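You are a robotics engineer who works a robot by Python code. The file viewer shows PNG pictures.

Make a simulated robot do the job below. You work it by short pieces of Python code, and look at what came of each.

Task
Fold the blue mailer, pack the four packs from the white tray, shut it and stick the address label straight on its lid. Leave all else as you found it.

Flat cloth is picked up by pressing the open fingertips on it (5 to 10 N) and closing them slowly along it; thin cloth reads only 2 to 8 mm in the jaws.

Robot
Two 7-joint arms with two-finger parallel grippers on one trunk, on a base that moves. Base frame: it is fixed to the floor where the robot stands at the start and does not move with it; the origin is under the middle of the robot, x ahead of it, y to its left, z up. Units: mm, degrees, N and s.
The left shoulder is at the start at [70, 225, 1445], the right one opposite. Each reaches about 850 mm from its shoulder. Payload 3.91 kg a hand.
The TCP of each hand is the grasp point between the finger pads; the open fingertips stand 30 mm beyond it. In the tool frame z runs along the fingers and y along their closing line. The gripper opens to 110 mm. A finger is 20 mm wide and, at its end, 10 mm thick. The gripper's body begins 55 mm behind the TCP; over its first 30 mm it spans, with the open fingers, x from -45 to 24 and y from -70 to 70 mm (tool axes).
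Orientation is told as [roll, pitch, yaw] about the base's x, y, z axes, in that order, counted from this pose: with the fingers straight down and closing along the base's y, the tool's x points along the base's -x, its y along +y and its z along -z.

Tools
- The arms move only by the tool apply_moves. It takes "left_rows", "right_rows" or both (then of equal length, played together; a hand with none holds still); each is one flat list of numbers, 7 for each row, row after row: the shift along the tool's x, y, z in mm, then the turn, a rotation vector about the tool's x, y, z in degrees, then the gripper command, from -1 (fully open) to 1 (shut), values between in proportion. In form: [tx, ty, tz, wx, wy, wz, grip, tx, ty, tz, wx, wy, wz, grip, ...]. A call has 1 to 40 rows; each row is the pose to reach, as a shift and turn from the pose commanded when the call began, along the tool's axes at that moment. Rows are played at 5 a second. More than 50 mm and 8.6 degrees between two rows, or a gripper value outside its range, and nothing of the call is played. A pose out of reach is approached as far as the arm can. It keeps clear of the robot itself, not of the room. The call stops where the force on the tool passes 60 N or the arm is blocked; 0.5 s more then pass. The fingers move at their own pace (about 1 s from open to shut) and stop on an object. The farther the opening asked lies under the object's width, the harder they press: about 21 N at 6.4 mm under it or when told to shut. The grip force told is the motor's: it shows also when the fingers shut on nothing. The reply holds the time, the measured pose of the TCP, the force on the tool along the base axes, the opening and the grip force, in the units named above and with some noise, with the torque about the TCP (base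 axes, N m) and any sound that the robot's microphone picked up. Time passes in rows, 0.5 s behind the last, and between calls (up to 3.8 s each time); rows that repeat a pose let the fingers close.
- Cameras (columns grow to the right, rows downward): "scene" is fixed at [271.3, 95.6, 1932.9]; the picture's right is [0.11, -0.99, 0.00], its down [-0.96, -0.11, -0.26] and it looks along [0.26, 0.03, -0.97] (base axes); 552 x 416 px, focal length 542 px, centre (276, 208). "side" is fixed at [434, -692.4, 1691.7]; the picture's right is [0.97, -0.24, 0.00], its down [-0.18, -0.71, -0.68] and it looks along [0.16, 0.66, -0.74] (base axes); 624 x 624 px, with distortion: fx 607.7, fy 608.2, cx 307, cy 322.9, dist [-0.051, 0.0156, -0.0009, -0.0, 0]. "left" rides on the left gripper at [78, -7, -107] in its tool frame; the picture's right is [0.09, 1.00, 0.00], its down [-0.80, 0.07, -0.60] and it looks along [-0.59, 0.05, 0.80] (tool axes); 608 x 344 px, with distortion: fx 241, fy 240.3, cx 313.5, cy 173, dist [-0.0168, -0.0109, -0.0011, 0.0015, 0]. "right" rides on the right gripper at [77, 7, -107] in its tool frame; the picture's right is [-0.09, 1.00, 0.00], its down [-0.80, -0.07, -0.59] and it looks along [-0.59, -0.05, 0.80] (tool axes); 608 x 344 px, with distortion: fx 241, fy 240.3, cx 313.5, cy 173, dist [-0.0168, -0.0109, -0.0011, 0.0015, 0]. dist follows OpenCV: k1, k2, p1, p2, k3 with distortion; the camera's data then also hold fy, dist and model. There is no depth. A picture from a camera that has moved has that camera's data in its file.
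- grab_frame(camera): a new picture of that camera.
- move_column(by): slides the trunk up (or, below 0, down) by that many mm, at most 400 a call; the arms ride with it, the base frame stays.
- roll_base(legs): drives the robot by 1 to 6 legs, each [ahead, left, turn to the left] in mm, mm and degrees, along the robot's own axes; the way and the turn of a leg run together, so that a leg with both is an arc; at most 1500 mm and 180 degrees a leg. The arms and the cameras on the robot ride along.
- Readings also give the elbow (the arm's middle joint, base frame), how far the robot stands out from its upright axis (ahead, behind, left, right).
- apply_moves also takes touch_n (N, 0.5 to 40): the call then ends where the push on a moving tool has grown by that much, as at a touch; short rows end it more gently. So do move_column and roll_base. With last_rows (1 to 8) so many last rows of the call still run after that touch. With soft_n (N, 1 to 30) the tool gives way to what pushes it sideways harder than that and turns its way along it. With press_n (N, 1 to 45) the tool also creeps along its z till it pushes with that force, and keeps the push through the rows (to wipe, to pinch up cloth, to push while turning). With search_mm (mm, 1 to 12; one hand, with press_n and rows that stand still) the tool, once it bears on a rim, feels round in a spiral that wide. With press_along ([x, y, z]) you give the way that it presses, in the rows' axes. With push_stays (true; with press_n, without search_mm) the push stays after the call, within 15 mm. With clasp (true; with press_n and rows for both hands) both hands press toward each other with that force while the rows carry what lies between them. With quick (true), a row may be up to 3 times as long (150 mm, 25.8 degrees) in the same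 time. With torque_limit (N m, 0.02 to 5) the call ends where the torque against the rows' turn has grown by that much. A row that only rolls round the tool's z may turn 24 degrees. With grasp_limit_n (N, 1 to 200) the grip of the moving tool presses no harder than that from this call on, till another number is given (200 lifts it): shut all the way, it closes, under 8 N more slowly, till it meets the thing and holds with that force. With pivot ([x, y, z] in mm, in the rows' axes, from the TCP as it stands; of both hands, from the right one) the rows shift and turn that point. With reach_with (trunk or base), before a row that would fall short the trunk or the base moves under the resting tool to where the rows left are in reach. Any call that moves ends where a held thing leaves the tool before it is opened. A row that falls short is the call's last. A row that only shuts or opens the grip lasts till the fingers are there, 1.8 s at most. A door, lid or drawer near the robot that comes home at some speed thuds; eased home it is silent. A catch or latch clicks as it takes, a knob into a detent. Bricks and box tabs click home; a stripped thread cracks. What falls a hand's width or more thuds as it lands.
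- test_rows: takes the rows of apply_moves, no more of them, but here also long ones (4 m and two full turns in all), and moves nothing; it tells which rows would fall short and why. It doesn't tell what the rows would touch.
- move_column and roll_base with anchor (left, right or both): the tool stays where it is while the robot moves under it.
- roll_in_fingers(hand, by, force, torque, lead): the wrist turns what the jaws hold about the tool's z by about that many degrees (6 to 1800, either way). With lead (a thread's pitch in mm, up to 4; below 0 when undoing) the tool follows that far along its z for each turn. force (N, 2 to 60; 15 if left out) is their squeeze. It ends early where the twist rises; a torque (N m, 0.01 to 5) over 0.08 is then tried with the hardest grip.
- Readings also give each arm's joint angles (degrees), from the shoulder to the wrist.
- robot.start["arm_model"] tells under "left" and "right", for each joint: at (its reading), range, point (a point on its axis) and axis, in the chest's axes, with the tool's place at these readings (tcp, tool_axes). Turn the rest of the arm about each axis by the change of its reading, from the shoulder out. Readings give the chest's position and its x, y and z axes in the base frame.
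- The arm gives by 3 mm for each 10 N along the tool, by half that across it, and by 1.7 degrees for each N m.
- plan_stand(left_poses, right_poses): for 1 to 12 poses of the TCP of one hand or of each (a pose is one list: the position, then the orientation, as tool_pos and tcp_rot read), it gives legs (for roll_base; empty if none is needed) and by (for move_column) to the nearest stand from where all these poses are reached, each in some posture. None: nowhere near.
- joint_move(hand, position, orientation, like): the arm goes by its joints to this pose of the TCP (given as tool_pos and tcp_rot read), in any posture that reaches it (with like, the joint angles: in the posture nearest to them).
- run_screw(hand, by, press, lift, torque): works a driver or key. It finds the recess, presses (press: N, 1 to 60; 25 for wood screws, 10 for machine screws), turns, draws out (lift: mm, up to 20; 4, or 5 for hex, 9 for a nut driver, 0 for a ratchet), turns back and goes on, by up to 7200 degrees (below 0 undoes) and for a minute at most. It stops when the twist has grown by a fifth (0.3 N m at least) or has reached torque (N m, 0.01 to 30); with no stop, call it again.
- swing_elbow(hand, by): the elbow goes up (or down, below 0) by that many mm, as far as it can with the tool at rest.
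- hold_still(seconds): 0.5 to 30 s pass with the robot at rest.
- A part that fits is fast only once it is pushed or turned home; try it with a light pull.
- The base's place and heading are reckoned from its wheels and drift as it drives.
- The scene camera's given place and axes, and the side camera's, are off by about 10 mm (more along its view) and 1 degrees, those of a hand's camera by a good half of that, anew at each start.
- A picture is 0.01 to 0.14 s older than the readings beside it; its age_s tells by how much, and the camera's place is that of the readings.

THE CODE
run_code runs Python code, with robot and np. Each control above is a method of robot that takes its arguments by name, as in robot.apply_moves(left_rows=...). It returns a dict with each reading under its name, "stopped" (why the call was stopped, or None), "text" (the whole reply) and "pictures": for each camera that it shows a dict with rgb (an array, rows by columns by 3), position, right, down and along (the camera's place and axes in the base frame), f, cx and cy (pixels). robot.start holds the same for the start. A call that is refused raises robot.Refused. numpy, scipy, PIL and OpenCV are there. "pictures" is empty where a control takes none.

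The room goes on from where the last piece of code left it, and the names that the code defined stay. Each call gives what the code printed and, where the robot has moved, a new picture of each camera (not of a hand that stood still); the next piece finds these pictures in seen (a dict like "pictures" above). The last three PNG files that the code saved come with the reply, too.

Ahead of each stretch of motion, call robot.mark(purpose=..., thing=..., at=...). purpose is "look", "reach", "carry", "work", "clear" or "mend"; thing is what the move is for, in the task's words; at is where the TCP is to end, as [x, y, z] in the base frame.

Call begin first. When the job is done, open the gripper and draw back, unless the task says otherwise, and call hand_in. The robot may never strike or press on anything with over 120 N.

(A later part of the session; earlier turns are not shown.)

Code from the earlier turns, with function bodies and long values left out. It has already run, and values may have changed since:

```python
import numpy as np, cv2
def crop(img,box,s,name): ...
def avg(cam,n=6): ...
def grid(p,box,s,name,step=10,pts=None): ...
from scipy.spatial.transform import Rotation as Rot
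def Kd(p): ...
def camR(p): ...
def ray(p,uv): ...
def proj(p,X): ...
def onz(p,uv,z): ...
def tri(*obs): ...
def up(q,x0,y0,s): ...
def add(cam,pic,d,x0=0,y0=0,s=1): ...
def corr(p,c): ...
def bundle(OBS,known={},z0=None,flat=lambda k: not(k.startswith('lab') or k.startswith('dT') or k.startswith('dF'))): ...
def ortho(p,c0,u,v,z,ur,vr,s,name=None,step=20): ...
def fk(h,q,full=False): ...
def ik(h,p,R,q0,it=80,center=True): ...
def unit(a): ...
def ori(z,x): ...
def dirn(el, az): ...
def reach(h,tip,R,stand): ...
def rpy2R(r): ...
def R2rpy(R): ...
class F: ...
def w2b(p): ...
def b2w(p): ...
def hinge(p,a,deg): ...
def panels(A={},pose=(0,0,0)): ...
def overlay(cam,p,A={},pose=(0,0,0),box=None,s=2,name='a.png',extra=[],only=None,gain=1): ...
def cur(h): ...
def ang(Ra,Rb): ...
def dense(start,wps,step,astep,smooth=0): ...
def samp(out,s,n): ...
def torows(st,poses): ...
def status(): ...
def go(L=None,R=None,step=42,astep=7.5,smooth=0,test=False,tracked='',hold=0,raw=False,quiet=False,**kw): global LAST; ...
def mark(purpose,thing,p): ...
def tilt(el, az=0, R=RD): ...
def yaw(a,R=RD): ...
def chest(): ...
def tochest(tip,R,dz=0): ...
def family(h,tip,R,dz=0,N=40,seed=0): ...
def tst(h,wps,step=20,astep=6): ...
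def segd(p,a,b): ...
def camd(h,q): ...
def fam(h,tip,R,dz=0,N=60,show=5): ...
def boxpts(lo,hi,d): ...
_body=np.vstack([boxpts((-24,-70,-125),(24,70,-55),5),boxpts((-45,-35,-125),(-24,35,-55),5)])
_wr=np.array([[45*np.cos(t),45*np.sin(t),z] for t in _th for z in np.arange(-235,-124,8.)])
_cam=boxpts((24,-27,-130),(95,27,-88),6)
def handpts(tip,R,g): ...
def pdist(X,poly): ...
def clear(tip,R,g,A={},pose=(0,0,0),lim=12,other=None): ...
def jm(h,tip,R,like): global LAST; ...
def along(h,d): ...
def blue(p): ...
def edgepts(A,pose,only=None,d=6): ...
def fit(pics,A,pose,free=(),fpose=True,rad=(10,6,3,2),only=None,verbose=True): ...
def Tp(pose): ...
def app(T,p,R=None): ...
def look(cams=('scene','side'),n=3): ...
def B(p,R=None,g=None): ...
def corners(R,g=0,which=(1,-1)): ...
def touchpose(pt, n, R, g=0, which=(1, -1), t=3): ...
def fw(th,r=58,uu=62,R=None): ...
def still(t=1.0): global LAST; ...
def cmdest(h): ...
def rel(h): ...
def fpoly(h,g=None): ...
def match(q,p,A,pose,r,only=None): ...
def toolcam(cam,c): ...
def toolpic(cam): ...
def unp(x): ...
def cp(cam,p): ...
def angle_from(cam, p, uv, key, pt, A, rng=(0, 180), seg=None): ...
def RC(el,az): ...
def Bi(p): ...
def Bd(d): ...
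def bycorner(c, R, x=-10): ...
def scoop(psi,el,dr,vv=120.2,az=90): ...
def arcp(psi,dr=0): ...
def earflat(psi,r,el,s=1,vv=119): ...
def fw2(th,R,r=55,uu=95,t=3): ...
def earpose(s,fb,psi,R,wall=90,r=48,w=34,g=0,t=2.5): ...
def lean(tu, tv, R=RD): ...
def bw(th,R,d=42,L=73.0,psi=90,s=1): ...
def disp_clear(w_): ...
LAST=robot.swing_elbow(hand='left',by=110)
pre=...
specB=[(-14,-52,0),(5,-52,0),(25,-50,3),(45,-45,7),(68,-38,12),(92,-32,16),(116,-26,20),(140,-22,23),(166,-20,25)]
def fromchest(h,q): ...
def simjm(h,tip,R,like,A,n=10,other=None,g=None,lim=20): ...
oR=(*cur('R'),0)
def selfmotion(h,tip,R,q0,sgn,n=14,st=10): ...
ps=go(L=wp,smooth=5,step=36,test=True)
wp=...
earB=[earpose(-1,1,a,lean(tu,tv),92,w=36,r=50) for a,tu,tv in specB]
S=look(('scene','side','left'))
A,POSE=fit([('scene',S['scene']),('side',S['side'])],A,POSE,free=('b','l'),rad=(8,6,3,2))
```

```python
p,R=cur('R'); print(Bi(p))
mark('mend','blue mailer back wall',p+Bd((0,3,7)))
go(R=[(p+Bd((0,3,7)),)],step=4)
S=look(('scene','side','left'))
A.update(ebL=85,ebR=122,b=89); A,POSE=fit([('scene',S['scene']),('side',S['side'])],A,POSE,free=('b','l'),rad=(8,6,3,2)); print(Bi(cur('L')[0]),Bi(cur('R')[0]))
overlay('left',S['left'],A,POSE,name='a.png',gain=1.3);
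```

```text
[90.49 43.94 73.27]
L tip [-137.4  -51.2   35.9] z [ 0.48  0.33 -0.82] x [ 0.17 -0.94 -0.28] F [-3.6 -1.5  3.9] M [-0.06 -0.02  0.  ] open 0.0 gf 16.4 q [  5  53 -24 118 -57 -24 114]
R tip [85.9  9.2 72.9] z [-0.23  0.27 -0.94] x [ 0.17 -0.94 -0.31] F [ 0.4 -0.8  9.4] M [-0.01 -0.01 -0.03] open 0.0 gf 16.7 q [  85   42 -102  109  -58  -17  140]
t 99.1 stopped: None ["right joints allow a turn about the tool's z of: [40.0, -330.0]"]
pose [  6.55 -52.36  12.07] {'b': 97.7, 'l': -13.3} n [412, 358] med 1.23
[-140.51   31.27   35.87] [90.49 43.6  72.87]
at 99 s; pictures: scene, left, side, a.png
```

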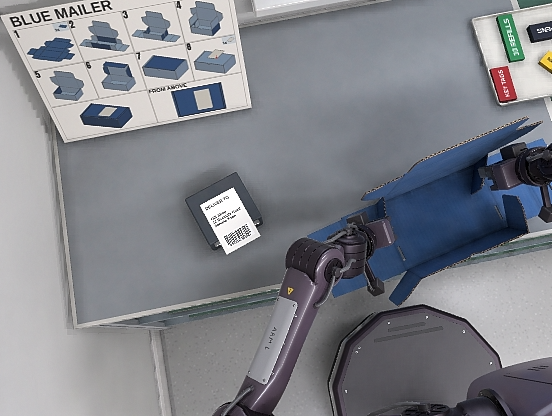

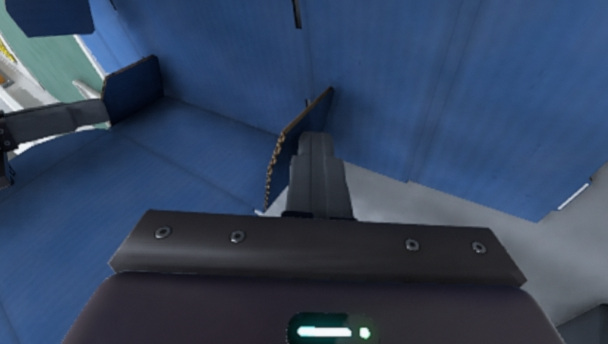

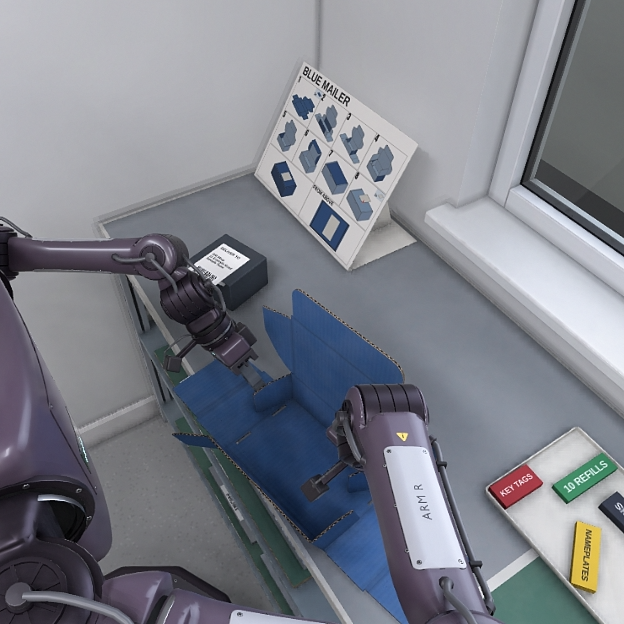

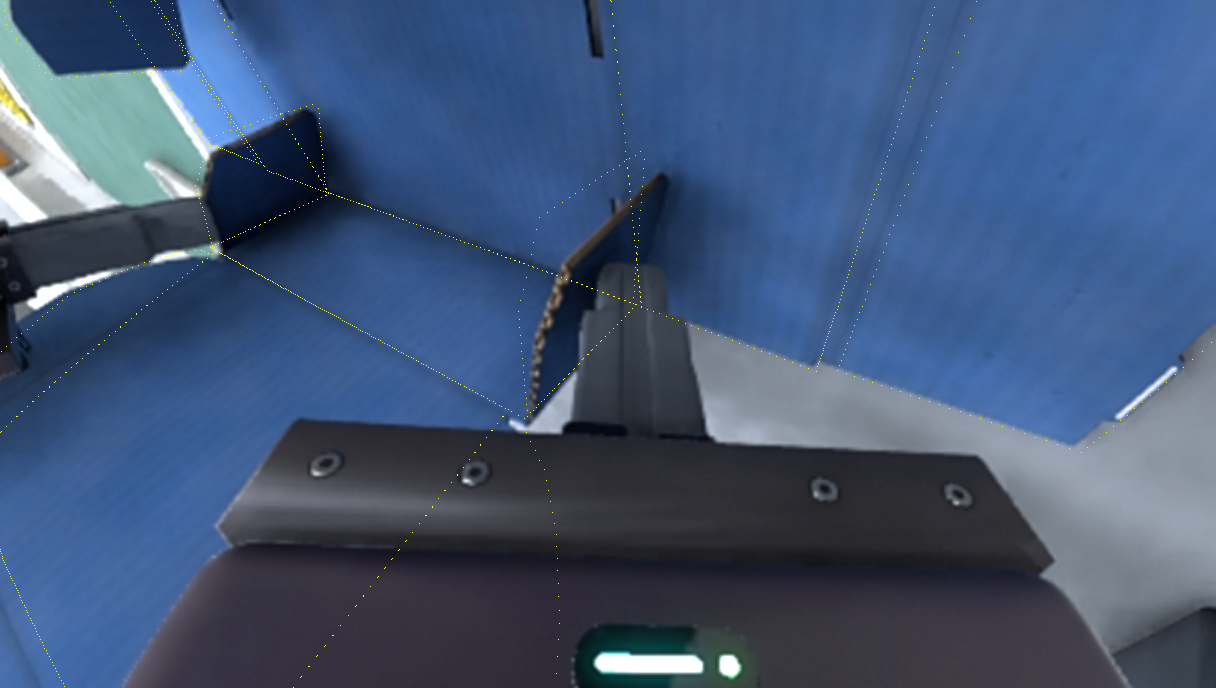

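```python
A.update(b=92,l=-1); A,POSE=fit([('scene',S['scene']),('side',S['side'])],A,POSE,rad=(4,3,2))
p,R=cur('R'); pl,Rl=cur('L')
go(R=[(p+Bd((0,2.5,4.5)),)],L=[(pl+Bd((0,0,3)),)],step=4)
S=look(('scene','side','left'))
overlay('left',S['left'],{**A,'b':89},POSE,name='a.png',gain=1.3);
```

```text
pose [  6.28 -54.27  11.74] {} n [414, 409] med 1.04
L tip [-138.3  -51.3   36.4] z [ 0.48  0.33 -0.82] x [ 0.17 -0.94 -0.28] F [-0.5 -0.1  0.6] M [ 0.03  0.05 -0.03] open 0.0 gf 16.4 q [  5  54 -24 118 -57 -24 114]
R tip [84.8 12.2 75.8] z [-0.23  0.27 -0.94] x [ 0.17 -0.94 -0.31] F [ 0.9 -0.7  3.2] M [ 0.03 -0.01 -0.01] open 0.0 gf 16.7 q [  85   42 -101  109  -58  -17  141]
t 100.3 stopped: None ["left joints allow a turn about the tool's z of: [300.0, -70.0]", "right joints allow a turn about the tool's z of: [40.0, -330.0]"]
at 100 s; pictures: scene, side, a.png
```

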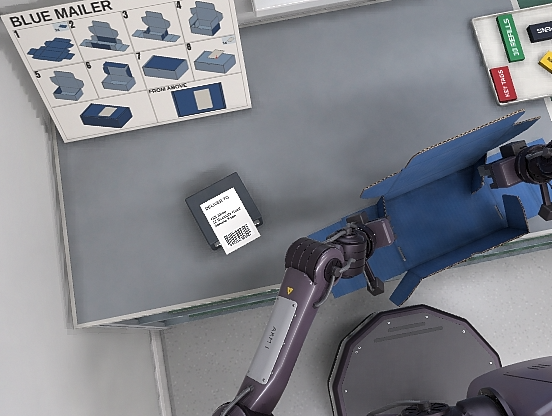

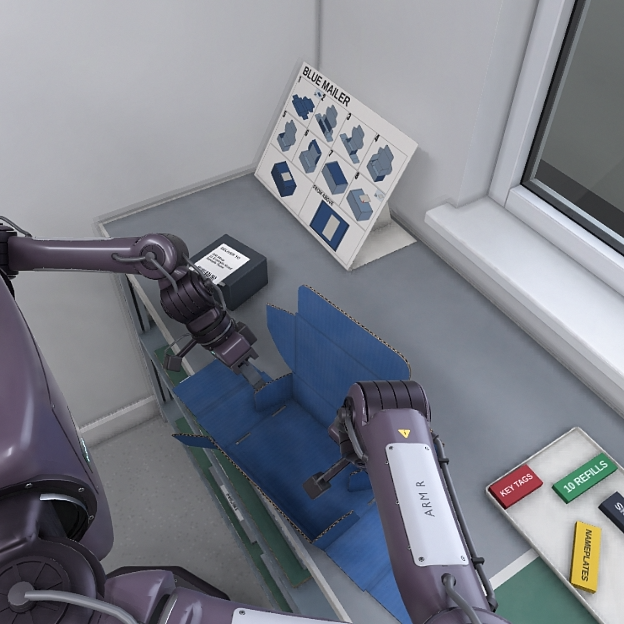

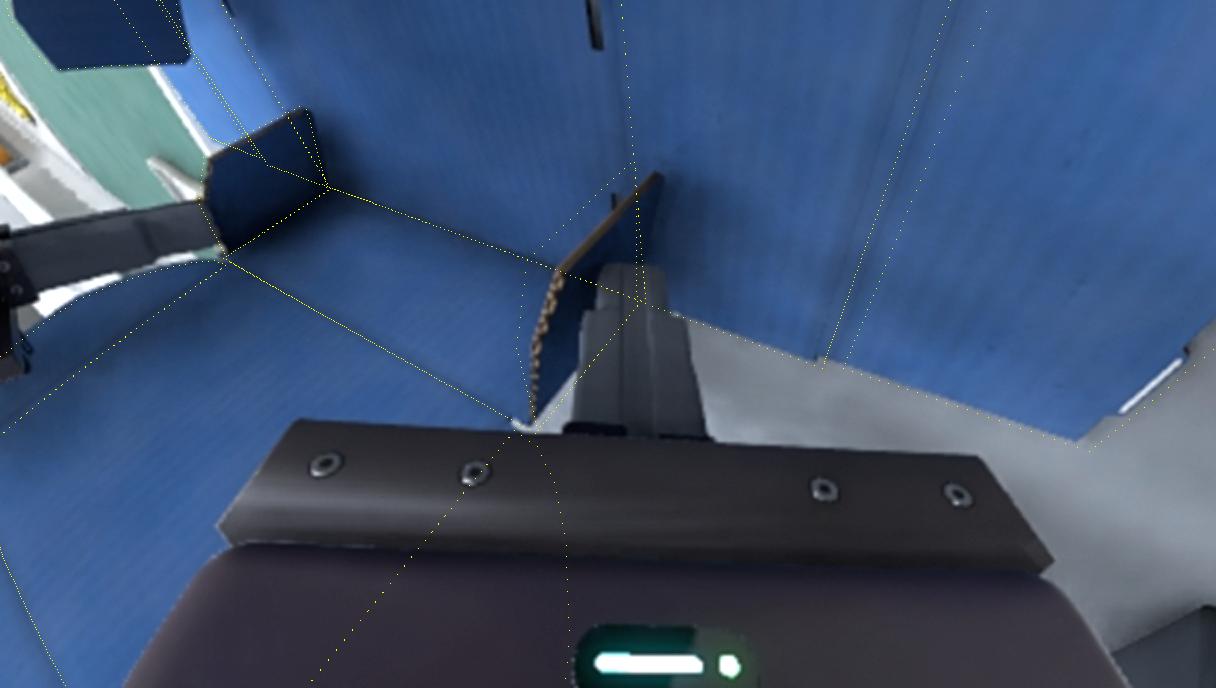

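```python
A['b']=89
mark('work','blue mailer left back ear',earpose(-1,1,166,lean(-20,25),91,w=38,r=50)[0])
go(L=[earpose(-1,1,a,lean(tu,tv),89,w=39,r=50) for a,tu,tv in((95,-31,17),(114,-27,20),(134,-23,22))],step=14,smooth=2)
p,R=cur('R')
go(R=[(p+Bd((0,-4.5,-3.5)),)],step=5,hold=2,press_n=16,press_along=along('R',(0,0,-1)),push_stays=True)
S=look(); A.update(b=92,ebL=132); A,POSE=fit([('scene',S['scene']),('side',S['side'])],A,POSE,rad=(6,3,2))
go(L=[earpose(-1,1,a,lean(tu,tv),92,w=39,r=50) for a,tu,tv in((150,-21,24),(168,-20,25))],step=12,smooth=2)
S=look(('scene','side','left')); A.update(ebL=166); A,POSE=fit([('scene',S['scene']),('side',S['side'])],A,POSE,rad=(6,3,2)); print(Bi(cur('L')[0]),Bi(cur('R')[0]))
overlay('left',S['left'],A,POSE,name='a.png',gain=1.5);
```

```text
L tip [-90.8 -41.3  41.1] z [ 0.32  0.42 -0.85] x [ 0.19 -0.91 -0.38] F [-0.  -2.   0.8] M [-0.   -0.01  0.01] open 0.0 gf 16.6 q [ 12  43 -34 121 -59 -47 119]
R tip [85.  12.1 76. ] z [-0.23  0.27 -0.94] x [ 0.17 -0.94 -0.31] F [-0.1  0.7  4.4] M [-0.01 -0.02  0.01] open 0.0 gf 16.4 q [  85   42 -101  109  -58  -17  141]
t 102.1 stopped: None ["left joints allow a turn about the tool's z of: [310.0, -100.0]"]
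L tip [-91.1 -41.3  40.8] z [ 0.32  0.42 -0.85] x [ 0.19 -0.91 -0.38] F [-0.4 -0.7  0.7] M [-0.02  0.03  0.  ] open 0.0 gf 17.2 q [ 12  43 -34 120 -59 -47 119]
R tip [85.6  8.2 72.3] z [-0.23  0.27 -0.93] x [ 0.17 -0.93 -0.32] F [ 0.3  0.1 16.3] M [0.04 0.01 0.01] open 0.0 gf 16.2 q [  84   42 -101  110  -57  -18  140]
t 103.2 stopped: None ['left_mean force: [-0.74, 0.03, 0.01]', 'right_mean force: [0.42, -0.7, 15.93]', "right joints allow a turn about the tool's z of: [40.0, -330.0]"]
pose [  7.42 -54.39  12.86] {} n [458, 447] med 1.23
L tip [-73.9 -18.1  36.9] z [ 0.24  0.46 -0.85] x [ 0.2  -0.89 -0.42] F [-0.  -0.4  0. ] M [-0.02  0.05  0.02] open 0.0 gf 16.6 q [ 17  36 -38 116 -59 -56 118]
R tip [85.5  8.2 72.4] z [-0.23  0.27 -0.93] x [ 0.17 -0.93 -0.32] F [ 1.2  0.6 16.8] M [ 0.03 -0.01  0.01] open 0.0 gf 16.1 q [  84   42 -101  110  -57  -18  140]
t 104.3 stopped: None ["left joints allow a turn about the tool's z of: [340.0, -160.0]"]
pose [  7.27 -55.09  12.65] {} n [457, 460] med 1.23
[-71.1   53.84  36.94] [90.24 44.6  72.35]
at 104 s; pictures: scene, right, left, side, a.png
```

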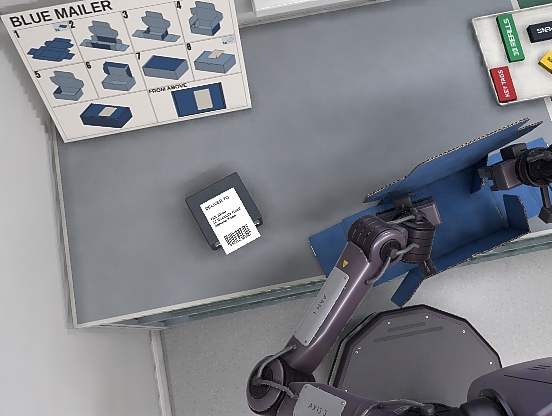

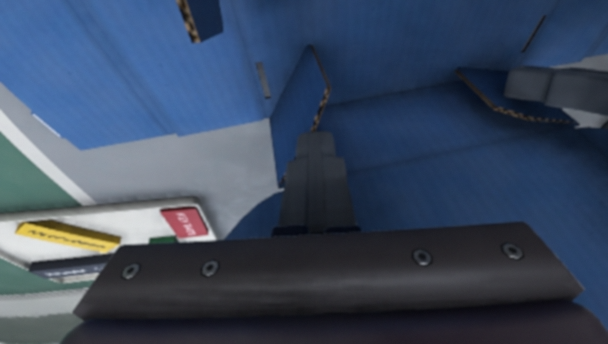

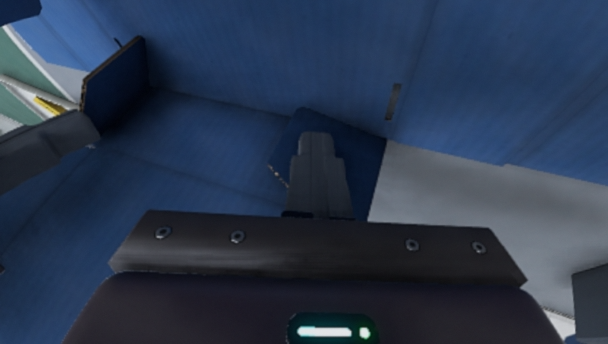

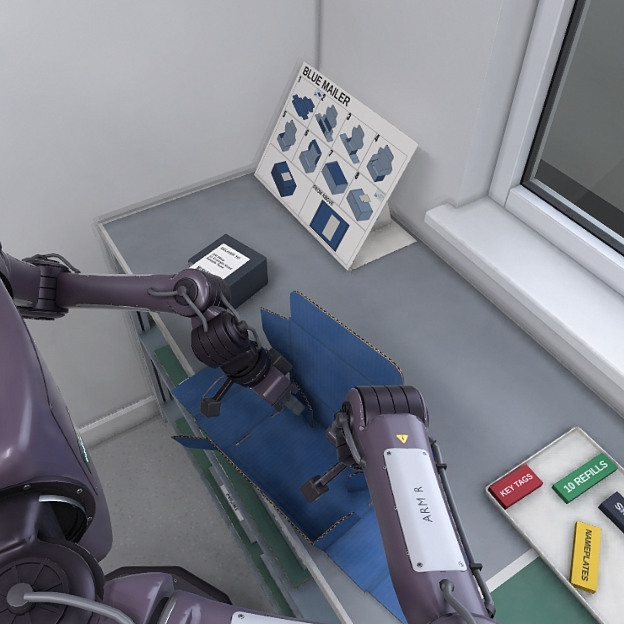

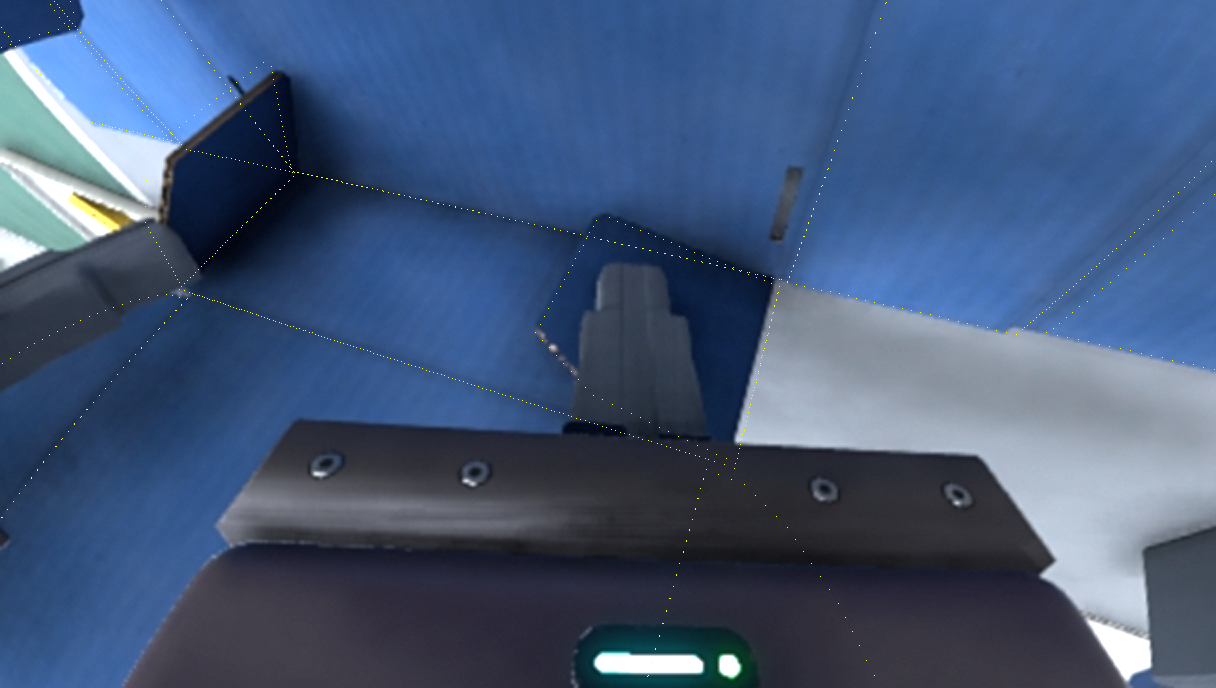

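```python
import inspect
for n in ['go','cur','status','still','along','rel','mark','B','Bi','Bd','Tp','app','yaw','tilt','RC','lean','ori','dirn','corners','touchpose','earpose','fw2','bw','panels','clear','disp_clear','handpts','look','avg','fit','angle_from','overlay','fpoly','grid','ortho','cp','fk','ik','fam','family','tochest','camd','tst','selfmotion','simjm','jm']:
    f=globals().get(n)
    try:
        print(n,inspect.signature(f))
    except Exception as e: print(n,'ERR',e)
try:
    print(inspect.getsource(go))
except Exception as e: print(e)
print(A,POSE)
print(cur('L'),cur('R'))
```

```text
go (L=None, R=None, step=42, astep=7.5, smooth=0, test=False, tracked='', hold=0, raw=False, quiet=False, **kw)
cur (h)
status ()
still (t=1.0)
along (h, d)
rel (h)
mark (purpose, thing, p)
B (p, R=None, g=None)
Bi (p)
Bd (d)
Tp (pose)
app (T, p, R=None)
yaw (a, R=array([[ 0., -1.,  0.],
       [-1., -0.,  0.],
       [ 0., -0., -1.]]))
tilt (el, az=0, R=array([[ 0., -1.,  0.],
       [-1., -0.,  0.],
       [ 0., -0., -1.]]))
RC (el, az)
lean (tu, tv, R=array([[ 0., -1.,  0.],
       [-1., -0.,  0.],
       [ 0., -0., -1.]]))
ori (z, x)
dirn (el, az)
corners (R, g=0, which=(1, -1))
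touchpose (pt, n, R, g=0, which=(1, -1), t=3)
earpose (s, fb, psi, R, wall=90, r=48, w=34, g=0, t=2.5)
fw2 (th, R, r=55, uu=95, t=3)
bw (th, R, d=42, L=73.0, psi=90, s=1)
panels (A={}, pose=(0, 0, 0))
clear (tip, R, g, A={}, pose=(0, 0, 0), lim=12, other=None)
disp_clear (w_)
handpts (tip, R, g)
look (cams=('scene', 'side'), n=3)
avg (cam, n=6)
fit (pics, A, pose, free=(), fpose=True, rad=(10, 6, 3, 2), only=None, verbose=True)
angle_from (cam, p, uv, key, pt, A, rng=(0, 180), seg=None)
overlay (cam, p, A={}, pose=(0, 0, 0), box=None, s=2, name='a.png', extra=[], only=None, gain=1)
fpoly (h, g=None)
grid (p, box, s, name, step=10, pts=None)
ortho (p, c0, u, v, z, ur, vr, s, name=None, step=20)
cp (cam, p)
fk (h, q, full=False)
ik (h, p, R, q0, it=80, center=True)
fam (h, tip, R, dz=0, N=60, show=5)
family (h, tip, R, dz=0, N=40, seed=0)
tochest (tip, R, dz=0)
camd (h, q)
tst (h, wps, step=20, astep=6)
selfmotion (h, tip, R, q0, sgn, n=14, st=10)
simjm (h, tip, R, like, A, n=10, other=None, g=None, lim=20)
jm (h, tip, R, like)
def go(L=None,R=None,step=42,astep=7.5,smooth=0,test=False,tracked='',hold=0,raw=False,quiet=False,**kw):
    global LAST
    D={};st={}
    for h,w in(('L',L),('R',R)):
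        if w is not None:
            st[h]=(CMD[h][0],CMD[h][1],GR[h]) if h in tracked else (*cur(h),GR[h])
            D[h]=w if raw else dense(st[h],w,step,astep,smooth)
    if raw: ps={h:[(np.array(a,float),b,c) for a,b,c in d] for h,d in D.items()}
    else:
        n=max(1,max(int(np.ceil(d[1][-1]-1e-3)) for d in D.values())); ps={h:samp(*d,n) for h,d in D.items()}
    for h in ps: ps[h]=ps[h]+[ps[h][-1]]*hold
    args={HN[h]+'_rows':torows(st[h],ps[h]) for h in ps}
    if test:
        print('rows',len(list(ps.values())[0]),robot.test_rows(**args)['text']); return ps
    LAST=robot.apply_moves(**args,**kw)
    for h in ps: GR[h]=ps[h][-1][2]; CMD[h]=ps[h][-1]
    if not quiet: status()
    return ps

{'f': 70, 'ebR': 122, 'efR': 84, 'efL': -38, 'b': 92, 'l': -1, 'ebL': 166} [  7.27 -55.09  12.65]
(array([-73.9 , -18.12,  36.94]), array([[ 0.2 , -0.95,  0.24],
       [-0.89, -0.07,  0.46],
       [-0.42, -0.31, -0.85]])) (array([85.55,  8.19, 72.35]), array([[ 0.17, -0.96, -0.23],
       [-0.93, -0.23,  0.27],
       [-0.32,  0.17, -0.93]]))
at 104 s; pictures: none, as the robot has not moved
```

```python
from PIL import Image
P={c:robot.grab_frame(camera=c)['pictures'][c] for c in ['scene','side','left','right']}
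Image.fromarray(P['scene']['rgb']).resize((1104,832),Image.LANCZOS).save('a.png')
Image.fromarray(P['side']['rgb']).resize((1100,1100),Image.LANCZOS).save('b.png')
Image.fromarray(np.vstack([P['left']['rgb'],P['right']['rgb']])).resize((1094,1238),Image.LANCZOS).save('c.png')
```

```text
at 104 s; pictures: a.png, b.png, c.png
```

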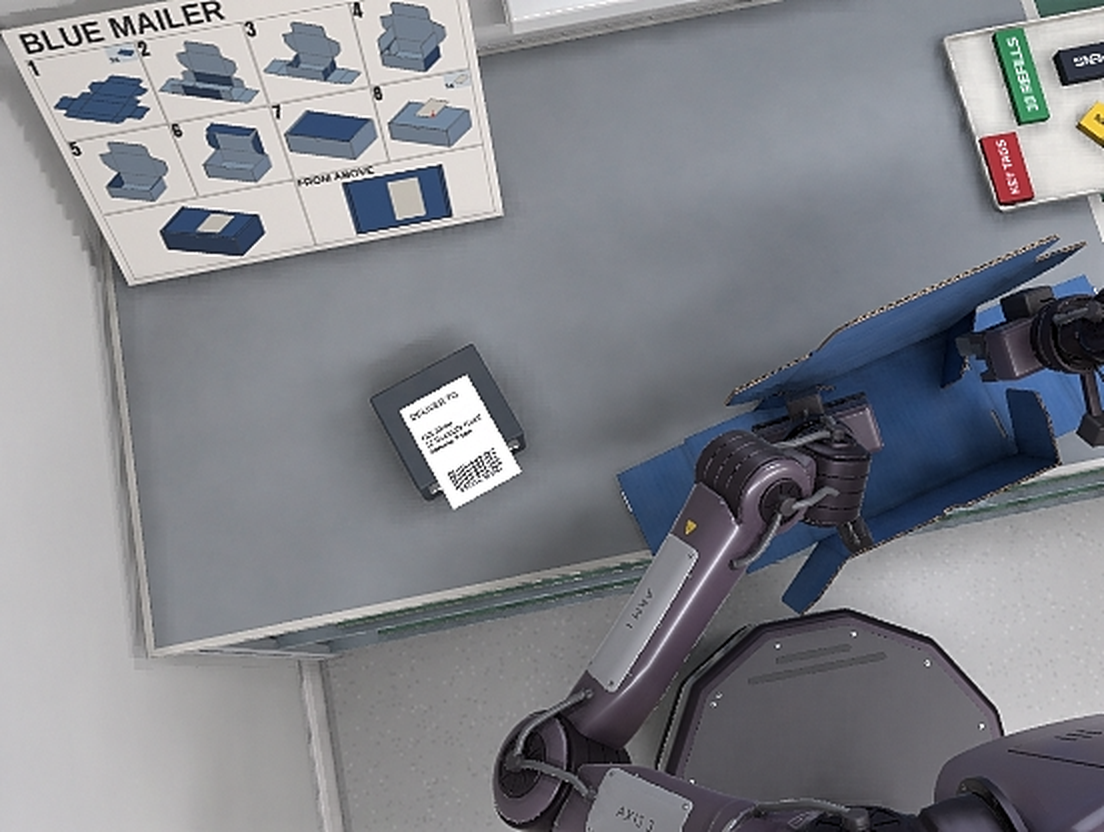

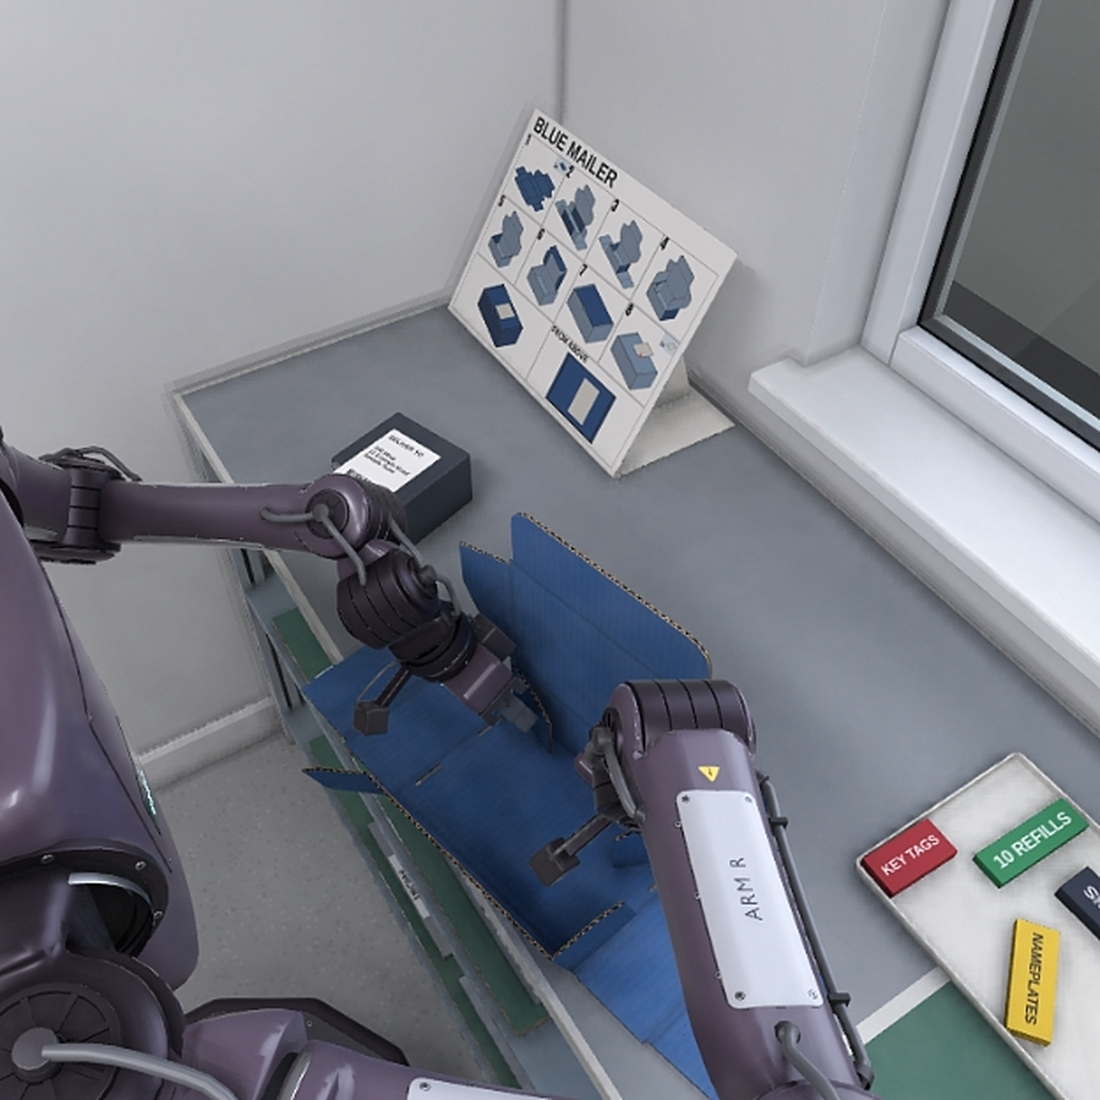

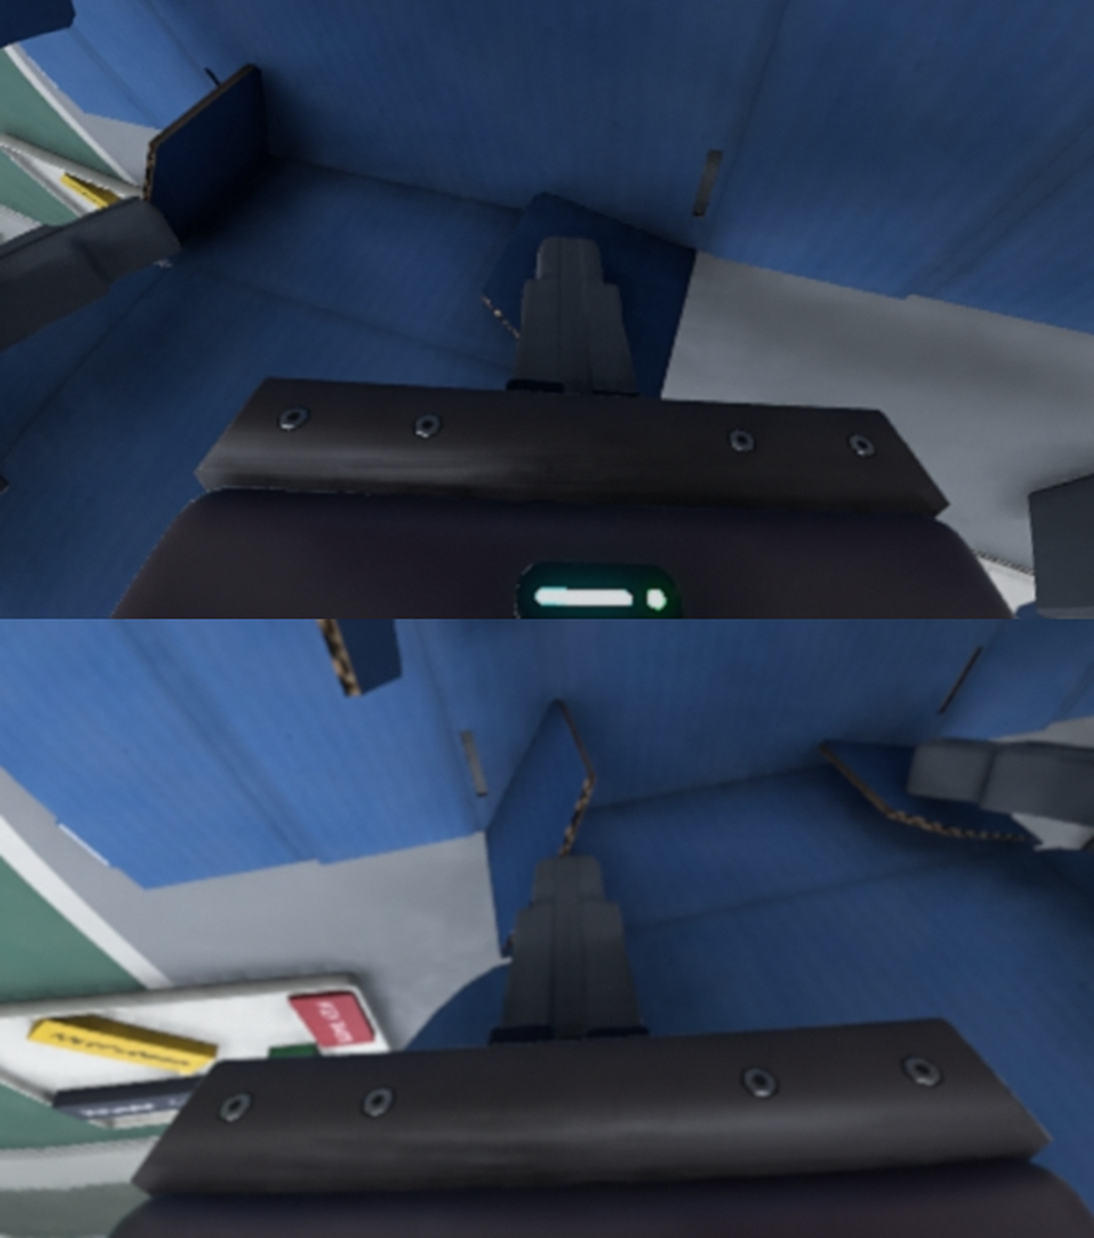

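```python
print(_body.min(0),_body.max(0),_wr.min(0),_wr.max(0),_cam.min(0),_cam.max(0))
status()
print(LAST['text'])
```

```text
[ -45.  -70. -125.] [ 24.  70. -55.] [ -45.  -45. -235.] [  45.   45. -131.] [  24.  -27. -130.] [ 95.  27. -88.]
L tip [-73.9 -18.1  36.9] z [ 0.24  0.46 -0.85] x [ 0.2  -0.89 -0.42] F [-0.  -0.4  0. ] M [-0.02  0.05  0.02] open 0.0 gf 16.6 q [ 17  36 -38 116 -59 -56 118]
R tip [85.5  8.2 72.4] z [-0.23  0.27 -0.93] x [ 0.17 -0.93 -0.32] F [ 1.2  0.6 16.8] M [ 0.03 -0.01  0.01] open 0.0 gf 16.1 q [  84   42 -101  110  -57  -18  140]
t 104.3 stopped: None ["left joints allow a turn about the tool's z of: [340.0, -160.0]"]
time: 104.3
left_tool_pos: [548.1, -131.9, 864.9]
left_tcp_rot: [-19.8, -24.8, 28.8]
left_force: [-0.4, -0.1, 0.0]
left_wrist_torque: [0.04, 0.03, 0.02]
left_opening: 0.0
left_grip_force: 16.6
left_joint angles: [16.6, 36.4, -37.9, 116.0, -59.0, -56.1, 118.2]
left_elbow: [182.7, 81.3, 1010.1]
right_tool_pos: [626.7, -290.0, 902.7]
right_tcp_rot: [10.2, -18.4, 26.5]
right_force: [0.9, -1.0, 16.8]
right_still pressing with: 16
right_wrist_torque: [0.0, -0.03, 0.01]
right_opening: 0.0
right_grip_force: 16.1
right_joint angles: [84.4, 42.3, -101.4, 109.5, -57.4, -17.8, 140.3]
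right_elbow: [555.0, -646.8, 1219.5]
left joints allow a turn about the tool's z of: [340.0, -160.0]
trunk travel left (down, up): [-740.0, 200.0]
robot x, y, heading: [147.3, -335.3, 16.1]
stands out: [507.0, 265.0, 471.0, 481.0]
chest position: [146.5, -337.8, 1244.8]
chest axes: [[0.9593, 0.2824, -0.002], [-0.2824, 0.9593, -0.0002], [0.0019, 0.0007, 1.0]]
at 104 s; pictures: none, as the robot has not moved
```

```python
PS=look(('scene','side'))
A2,P2=fit([('scene',PS['scene']),('side',PS['side'])],A,POSE,free=('f','efL','efR'),rad=(4,3,2))
overlay('scene',PS['scene'],A2,P2,box=(290,100,552,320),s=4,name='a.png',gain=1.3)
overlay('side',PS['side'],A2,P2,box=(150,270,440,600),s=3.5,name='b.png',gain=1.3)
R1=lean(-20,25); oth=(*cur('R'),0)
print(Bi(cur('L')[0]), Tp(POSE)[:3,:3].T@cur('L')[1])
for R1 in (lean(-20,25),lean(-10,20)):
  for psi in (-52,-36,0,45,90,130,155,171):
    w_=earpose(-1,-1,psi,R1,70,48,34)
    print(psi,np.round(Bi(w_[0])),clear(*w_,{**A,'efL':max(psi,-36),'ebL':120},POSE,other=oth))
```

```text
pose [  8.35 -55.72  12.66] {'f': 73.8, 'efL': -35.0, 'efR': 85.1} n [437, 446] med 0.91
[-71.1   53.84  36.94] [[ 0.   -0.94  0.34]
 [-0.91  0.14  0.4 ]
 [-0.42 -0.31 -0.85]]
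-52 [-135. -134.   16.] {'fp-efL': 6.2, 'hands': 195.0}
-36 [-147. -128.   18.] {'fp-efL': 0.1, 'fm-efL': 3.3, 'hands': 204.0}
0 [-166. -101.   28.] {'fp-efL': 2.5, 'fm-efL': 2.8, 'hands': 202.0}
45 [-163.  -67.   40.] {'fp-efL': 8.9, 'fm-efL': 2.5, 'hands': 182.0}
90 [-130.  -44.   48.] {'fp-efL': 11.9, 'fm-efL': 2.5, 'hands': 141.0}
130 [-100.  -44.   48.] {'fp-efL': 9.9, 'fm-efL': 2.5, 'hands': 114.0}
155 [-81. -56.  44.] {'fp-efL': 6.7, 'fm-efL': 1.5, 'hands': 107.0}
171 [-73. -68.  39.] {'fp-f': 7.6, 'fp-efL': 3.1, 'fm-f': 7.6, 'fm-efL': 0.5, 'hands': 110.0}
-52 [-135. -134.   16.] {'fp-efL': 7.6, 'hands': 177.0}
-36 [-147. -128.   18.] {'fp-efL': 0.1, 'fm-efL': 4.3, 'hands': 186.0}
0 [-166. -100.   28.] {'fp-efL': 2.5, 'fm-efL': 2.5, 'hands': 182.0}
45 [-164.  -68.   40.] {'fp-efL': 9.5, 'fm-efL': 1.0, 'hands': 162.0}
90 [-130.  -44.   48.] {'fm-efL': 0.4, 'hands': 121.0}
130 [-100.  -44.   48.] {'fp-efL': 10.0, 'fm-efL': 0.9, 'hands': 94.0}
155 [-81. -56.  44.] {'fp-efL': 6.7, 'fm-efL': 1.6, 'hands': 87.0}
171 [-73. -69.  39.] {'fp-f': 11.3, 'fp-efL': 4.0, 'fm-f': 11.3, 'fm-efL': 2.2, 'hands': 92.0}
at 104 s; pictures: a.png, b.png
```

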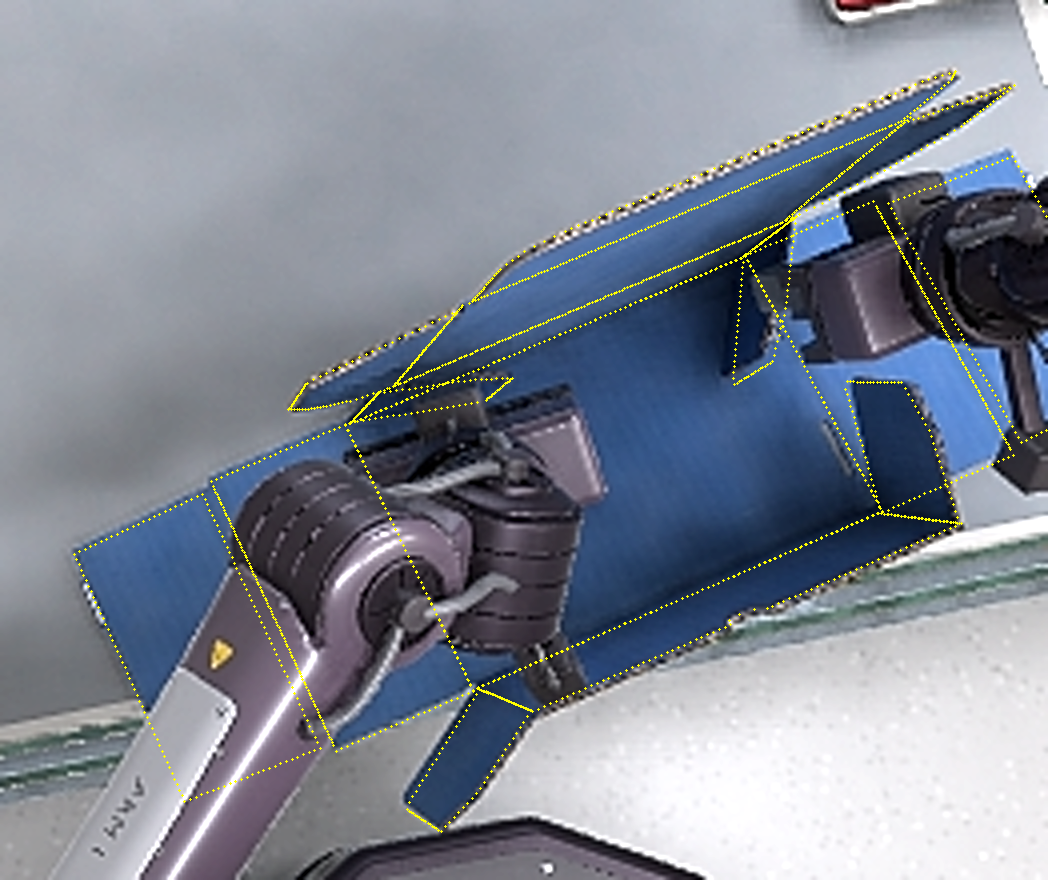

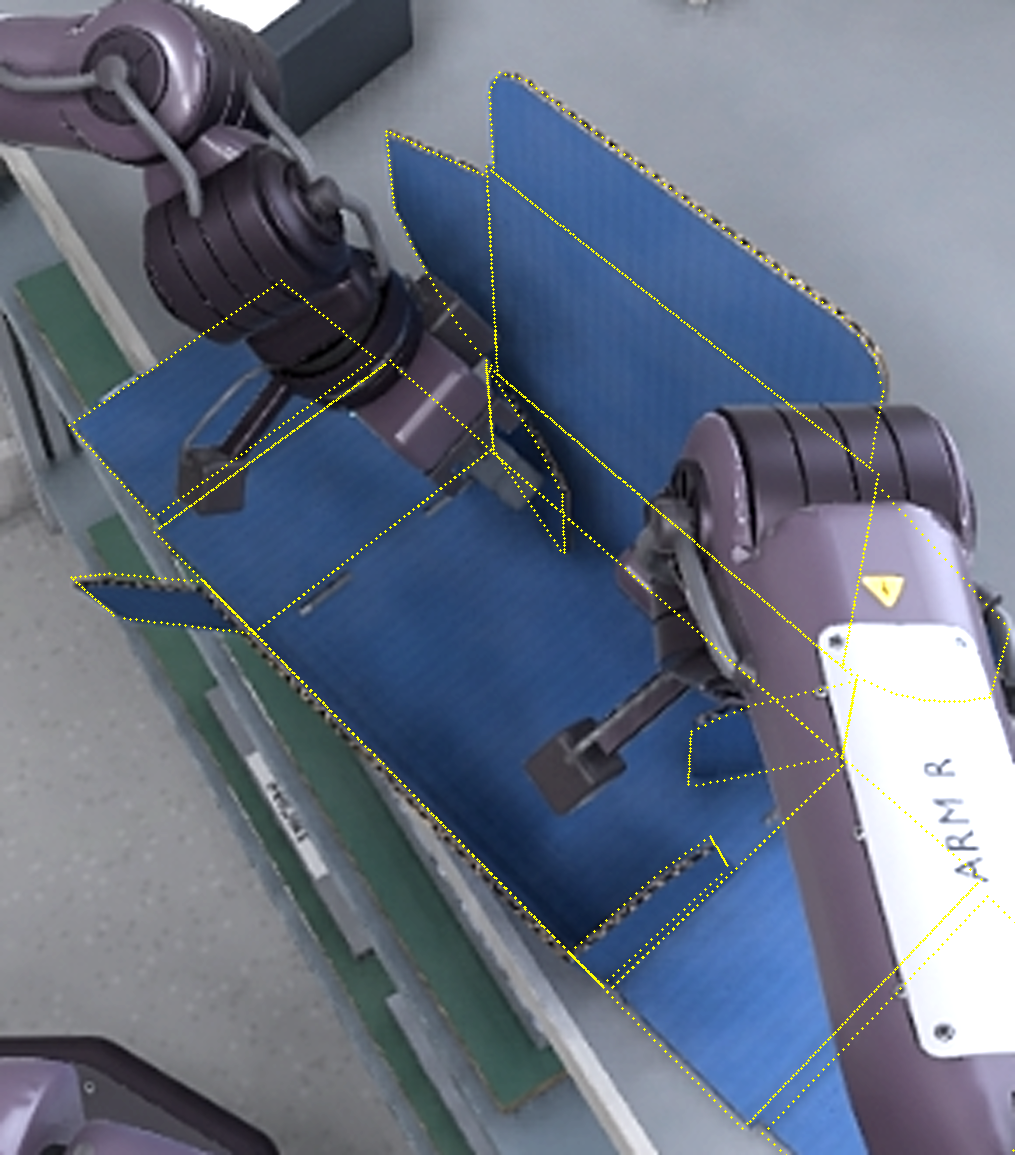

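```python
POSE=np.array([7.8,-55.4,12.65]); A.update(f=72,efL=-35,efR=85)
Ra=lean(-16,22); Rb=lean(-10,15)
def mixR(R0,R1,t): return R0@Rot.from_rotvec(Rot.from_matrix(R0.T@R1).as_rotvec()*t).as_matrix()
wp=[B((-76,40,50),lean(-20,25),0),B((-92,10,85),lean(-19,24),0),B((-112,-60,100),lean(-18,23),0),B((-122,-125,92),Ra,0),B((-130,-142,55),Ra,0)]
sw=[]
for psi,wall,r,w in ((-50,72,50,30),(-30,72,50,30),(-10,73,50,30),(10,74,50,30),(30,75,50,30),(50,75,50,28),(70,75,50,28),(90,75,50,26),(110,74,51,25),(130,72,52,24),(150,69,54,24),(163,66,54,24),(172,64,54,24)):
    sw.append(earpose(-1,-1,psi,mixR(Ra,Rb,np.clip((psi+50)/200,0,1)),wall,r,w))
    print(psi,np.round(Bi(sw[-1][0])),clear(*sw[-1],{**A,'f':wall,'efL':max(psi,-35),'ebL':120},POSE,other=oth))
ps=go(L=wp+sw,step=30,smooth=5,test=True)
for p in ps['L'][:12]: print(np.round(Bi(p[0])),clear(*p,{**A,'ebL':130},POSE,other=oth))
print(tst('L',wp+sw))
```

```text
-50 [-138. -133.   13.] {'fp-efL': 7.3, 'hands': 189.0}
-30 [-153. -123.   16.] {'fp-efL': 0.0, 'fm-efL': 4.1, 'hands': 197.0}
-10 [-165. -107.   22.] {'fp-efL': 1.7, 'fm-efL': 4.3, 'hands': 193.0}
10 [-170.  -90.   27.] {'fp-efL': 4.0, 'fm-efL': 2.5, 'hands': 185.0}
30 [-169.  -74.   32.] {'fp-efL': 7.2, 'fm-efL': 2.5, 'hands': 175.0}
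50 [-163.  -57.   34.] {'fp-efL': 9.9, 'fm-efL': 2.5, 'hands': 161.0}
70 [-149.  -44.   38.] {'fp-efL': 11.6, 'fm-efL': 1.8, 'hands': 142.0}
90 [-130.  -35.   38.] {'fm-efL': 1.1, 'hands': 120.0}
110 [-115.  -33.   39.] {'fp-efL': 11.7, 'fm-efL': 0.9, 'hands': 103.0}
130 [-97. -37.  38.] {'fp-efL': 10.0, 'fm-efL': 1.7, 'hands': 87.0}
150 [-79. -48.  37.] {'fp-efL': 7.3, 'fm-efL': 2.5, 'hands': 76.0}
163 [-71. -60.  34.] {'fp-efL': 5.1, 'fm-efL': 2.5, 'hands': 78.0}
172 [-66. -69.  31.] {'fp-f': 10.5, 'fp-efL': 3.5, 'fm-f': 10.8, 'fm-efL': 2.5, 'hands': 84.0}
rows 17 left hand would fall short: row 6, 7, 8, 9, 16, 17 (row 6: joint 4, 5, 7 at its end (1 is at the shoulder); short by 28.0 mm and 1.0 degrees; another posture of the arm reaches the last pose; with reach_with the robot looks for a place from which the rows are in reach)
[-79.  34.  57.] {'fp-ebL': 0.0, 'fm-ebL': 0.0, 'hands': 76.0}
[-89.  16.  78.] {'hands': 87.0}
[-98.  -9.  89.] {'hands': 99.0}
[-106.  -37.   95.] {'hands': 113.0}
[-113.  -65.   99.] {'hands': 130.0}
[-117.  -95.   96.] {'hands': 147.0}
[-122. -123.   91.] {'hands': 168.0}
[-128. -137.   66.] {'hands': 178.0}
[-133. -138.   38.] {'fp-efL': 10.0, 'hands': 184.0}
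[-144. -129.   15.] {'fp-efL': 0.8, 'fm-efL': 9.6, 'hands': 193.0}
[-163. -109.   22.] {'fp-efL': 0.1, 'fm-efL': 0.0, 'hands': 193.0}
[-169.  -82.   30.] {'hands': 180.0}
((8, 26, 'joint 4, 5, 7 at its end (1 is at the shoulder)', ' short by 6.0 mm and 0.0 degrees', array([ -87., -152.,   98.])), array([ 46,  49, -69, 142, -82, -52, 170]), array([ 221.,  441., -142.]))
at 104 s; pictures: scene, side
```

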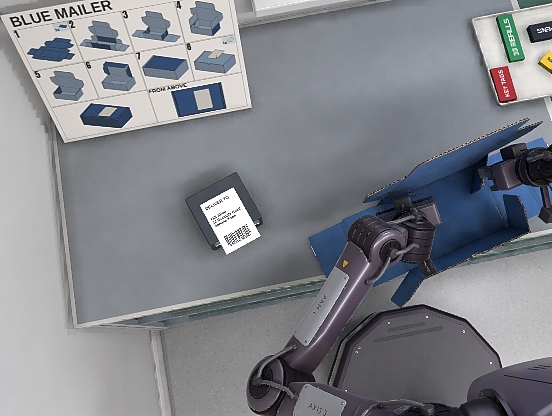

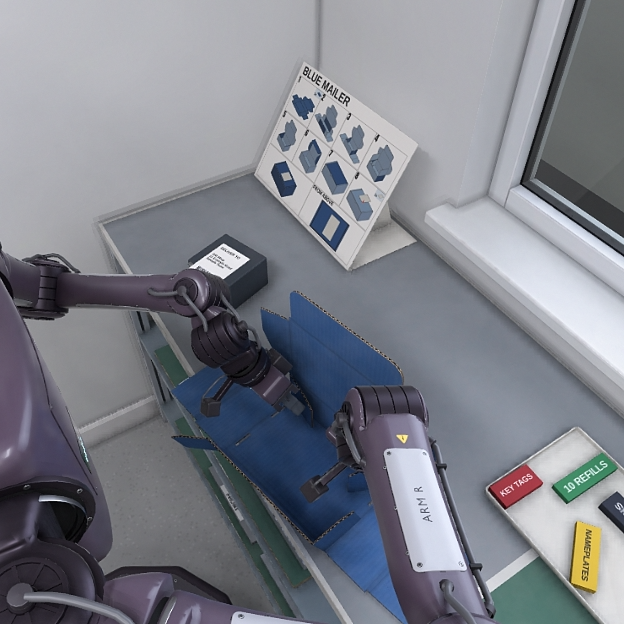

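```python
print([ (j['range']) for j in robot.start['arm_model']['left']['joints']] if 'joints' in robot.start['arm_model']['left'] else robot.start['arm_model']['left'])
def mkpath(Ra,Rb):
    R0=lean(-20,25)
    wp=[B((-76,40,50),mixR(R0,Ra,.1),0),B((-92,10,82),mixR(R0,Ra,.35),0),B((-116,-60,95),mixR(R0,Ra,.75),0),B((-124,-122,86),Ra,0),B((-132,-140,52),Ra,0)]
    sw=[]
    for psi,wall,r,w in ((-50,72,50,32),(-30,72,50,30),(-10,73,50,30),(10,74,50,30),(30,75,50,30),(50,75,50,28),(70,75,50,28),(90,75,50,26),(110,74,51,25),(130,72,52,24),(150,69,54,24),(163,66,54,24),(172,64,54,24)):
        sw.append(earpose(-1,-1,psi,mixR(Ra,Rb,np.clip((psi+50)/200,0,1)),wall,r,w))
    return wp+sw
for (tu,tv,ya) in ((-16,10,0),(-16,10,-25),(-16,10,25),(-5,10,-25),(-5,10,25),(-25,10,-25),(-25,10,25),(-16,0,0)):
    Ra=lean(tu,tv,yaw(ya)); Rb=lean(-10,10,yaw(ya))
    print((tu,tv,ya),tst('L',mkpath(Ra,Rb),step=28))
```

```text
{'at': [18.86, 5.07, -0.14, 79.0, 32.18, -99.15, -33.36], 'range': [[-66.0, 170.0], [-23.0, 147.0], [-147.0, 147.0], [2.0, 144.0], [-84.0, 84.0], [-115.0, 115.0], [-172.0, 172.0]], 'point': [[64.7, 156.3, 0.3], [64.7, 226.3, 0.2], [94.0, 234.2, -84.5], [181.2, 252.6, -275.7], [466.1, 258.5, -255.3], [527.9, 299.2, -243.0], [528.2, 299.1, -298.0]], 'axis': [[0.0, -1.0, 0.0009], [0.9451, 0.0003, 0.3267], [-0.3254, -0.0876, 0.9415], [0.0266, -0.9962, -0.0835], [-0.1391, -0.0864, 0.9865], [0.5498, -0.8353, 0.0044], [-0.0064, 0.0011, 1.0]], 'slides': [False, False, False, False, False, False, False], 'tcp': [529.1, 299.0, -433.0], 'tool_axes': [[-1.0, 0.0001, -0.0064], [0.0001, 1.0, -0.0011], [0.0064, -0.0011, -1.0]]}
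(-16, 10, 0) ((6, 18, 'joint 5, 7 at its end (1 is at the shoulder)', ' short by 18.0 mm and 1.0 degrees', array([ -90., -163.,   92.])), array([ 50,  51, -69, 140, -82, -37, 170]), array([ 225.,  447., -126.]))
(-16, 10, -25) ('every row is in reach', array([ 58,  33, -84, 120, -82, -40, 157]), array([ 288.,  374., -136.]))
(-16, 10, 25) ((5, 18, "the arm would meet the robot's body", ' short by 26.0 mm and 5.0 degrees', array([ -92., -135.,   94.])), array([ 44,  48, -61, 136, -82, -40, 170]), array([ 220.,  439., -144.]))
(-5, 10, -25) ((6, 18, 'joint 5, 7 at its end (1 is at the shoulder)', ' short by 16.0 mm and 2.0 degrees', array([ -90., -161.,   92.])), array([ 80,  39, -96, 137, -82, -29, 170]), array([306., 400., -45.]))
(-5, 10, 25) ((7, 18, "the arm would meet the robot's body", ' short by 18.0 mm and 3.0 degrees', array([ -88., -189.,   88.])), array([ 75,  31, -96, 141, -82, -36, 170]), array([322., 365., -68.]))
(-25, 10, -25) ((8, 18, 'joint 4, 5 at its end (1 is at the shoulder)', ' short by 24.0 mm and 1.0 degrees', array([ -88., -209.,   73.])), array([  0,  55, -31, 142, -72, -43, 122]), array([  82.,  465., -182.]))
(-25, 10, 25) ((6, 18, 'joint 5, 7 at its end (1 is at the shoulder)', ' short by 9.0 mm and 1.0 degrees', array([ -90., -162.,   92.])), array([ 14,  49, -33, 141, -82, -40, 170]), array([ 130.,  447., -193.]))
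(-16, 0, 0) ((6, 18, 'joint 5, 7 at its end (1 is at the shoulder)', ' short by 15.0 mm and 2.0 degrees', array([ -90., -163.,   92.])), array([ 52,  52, -67, 136, -82, -25, 170]), array([ 227.,  450., -118.]))
at 104 s; pictures: scene, side
```

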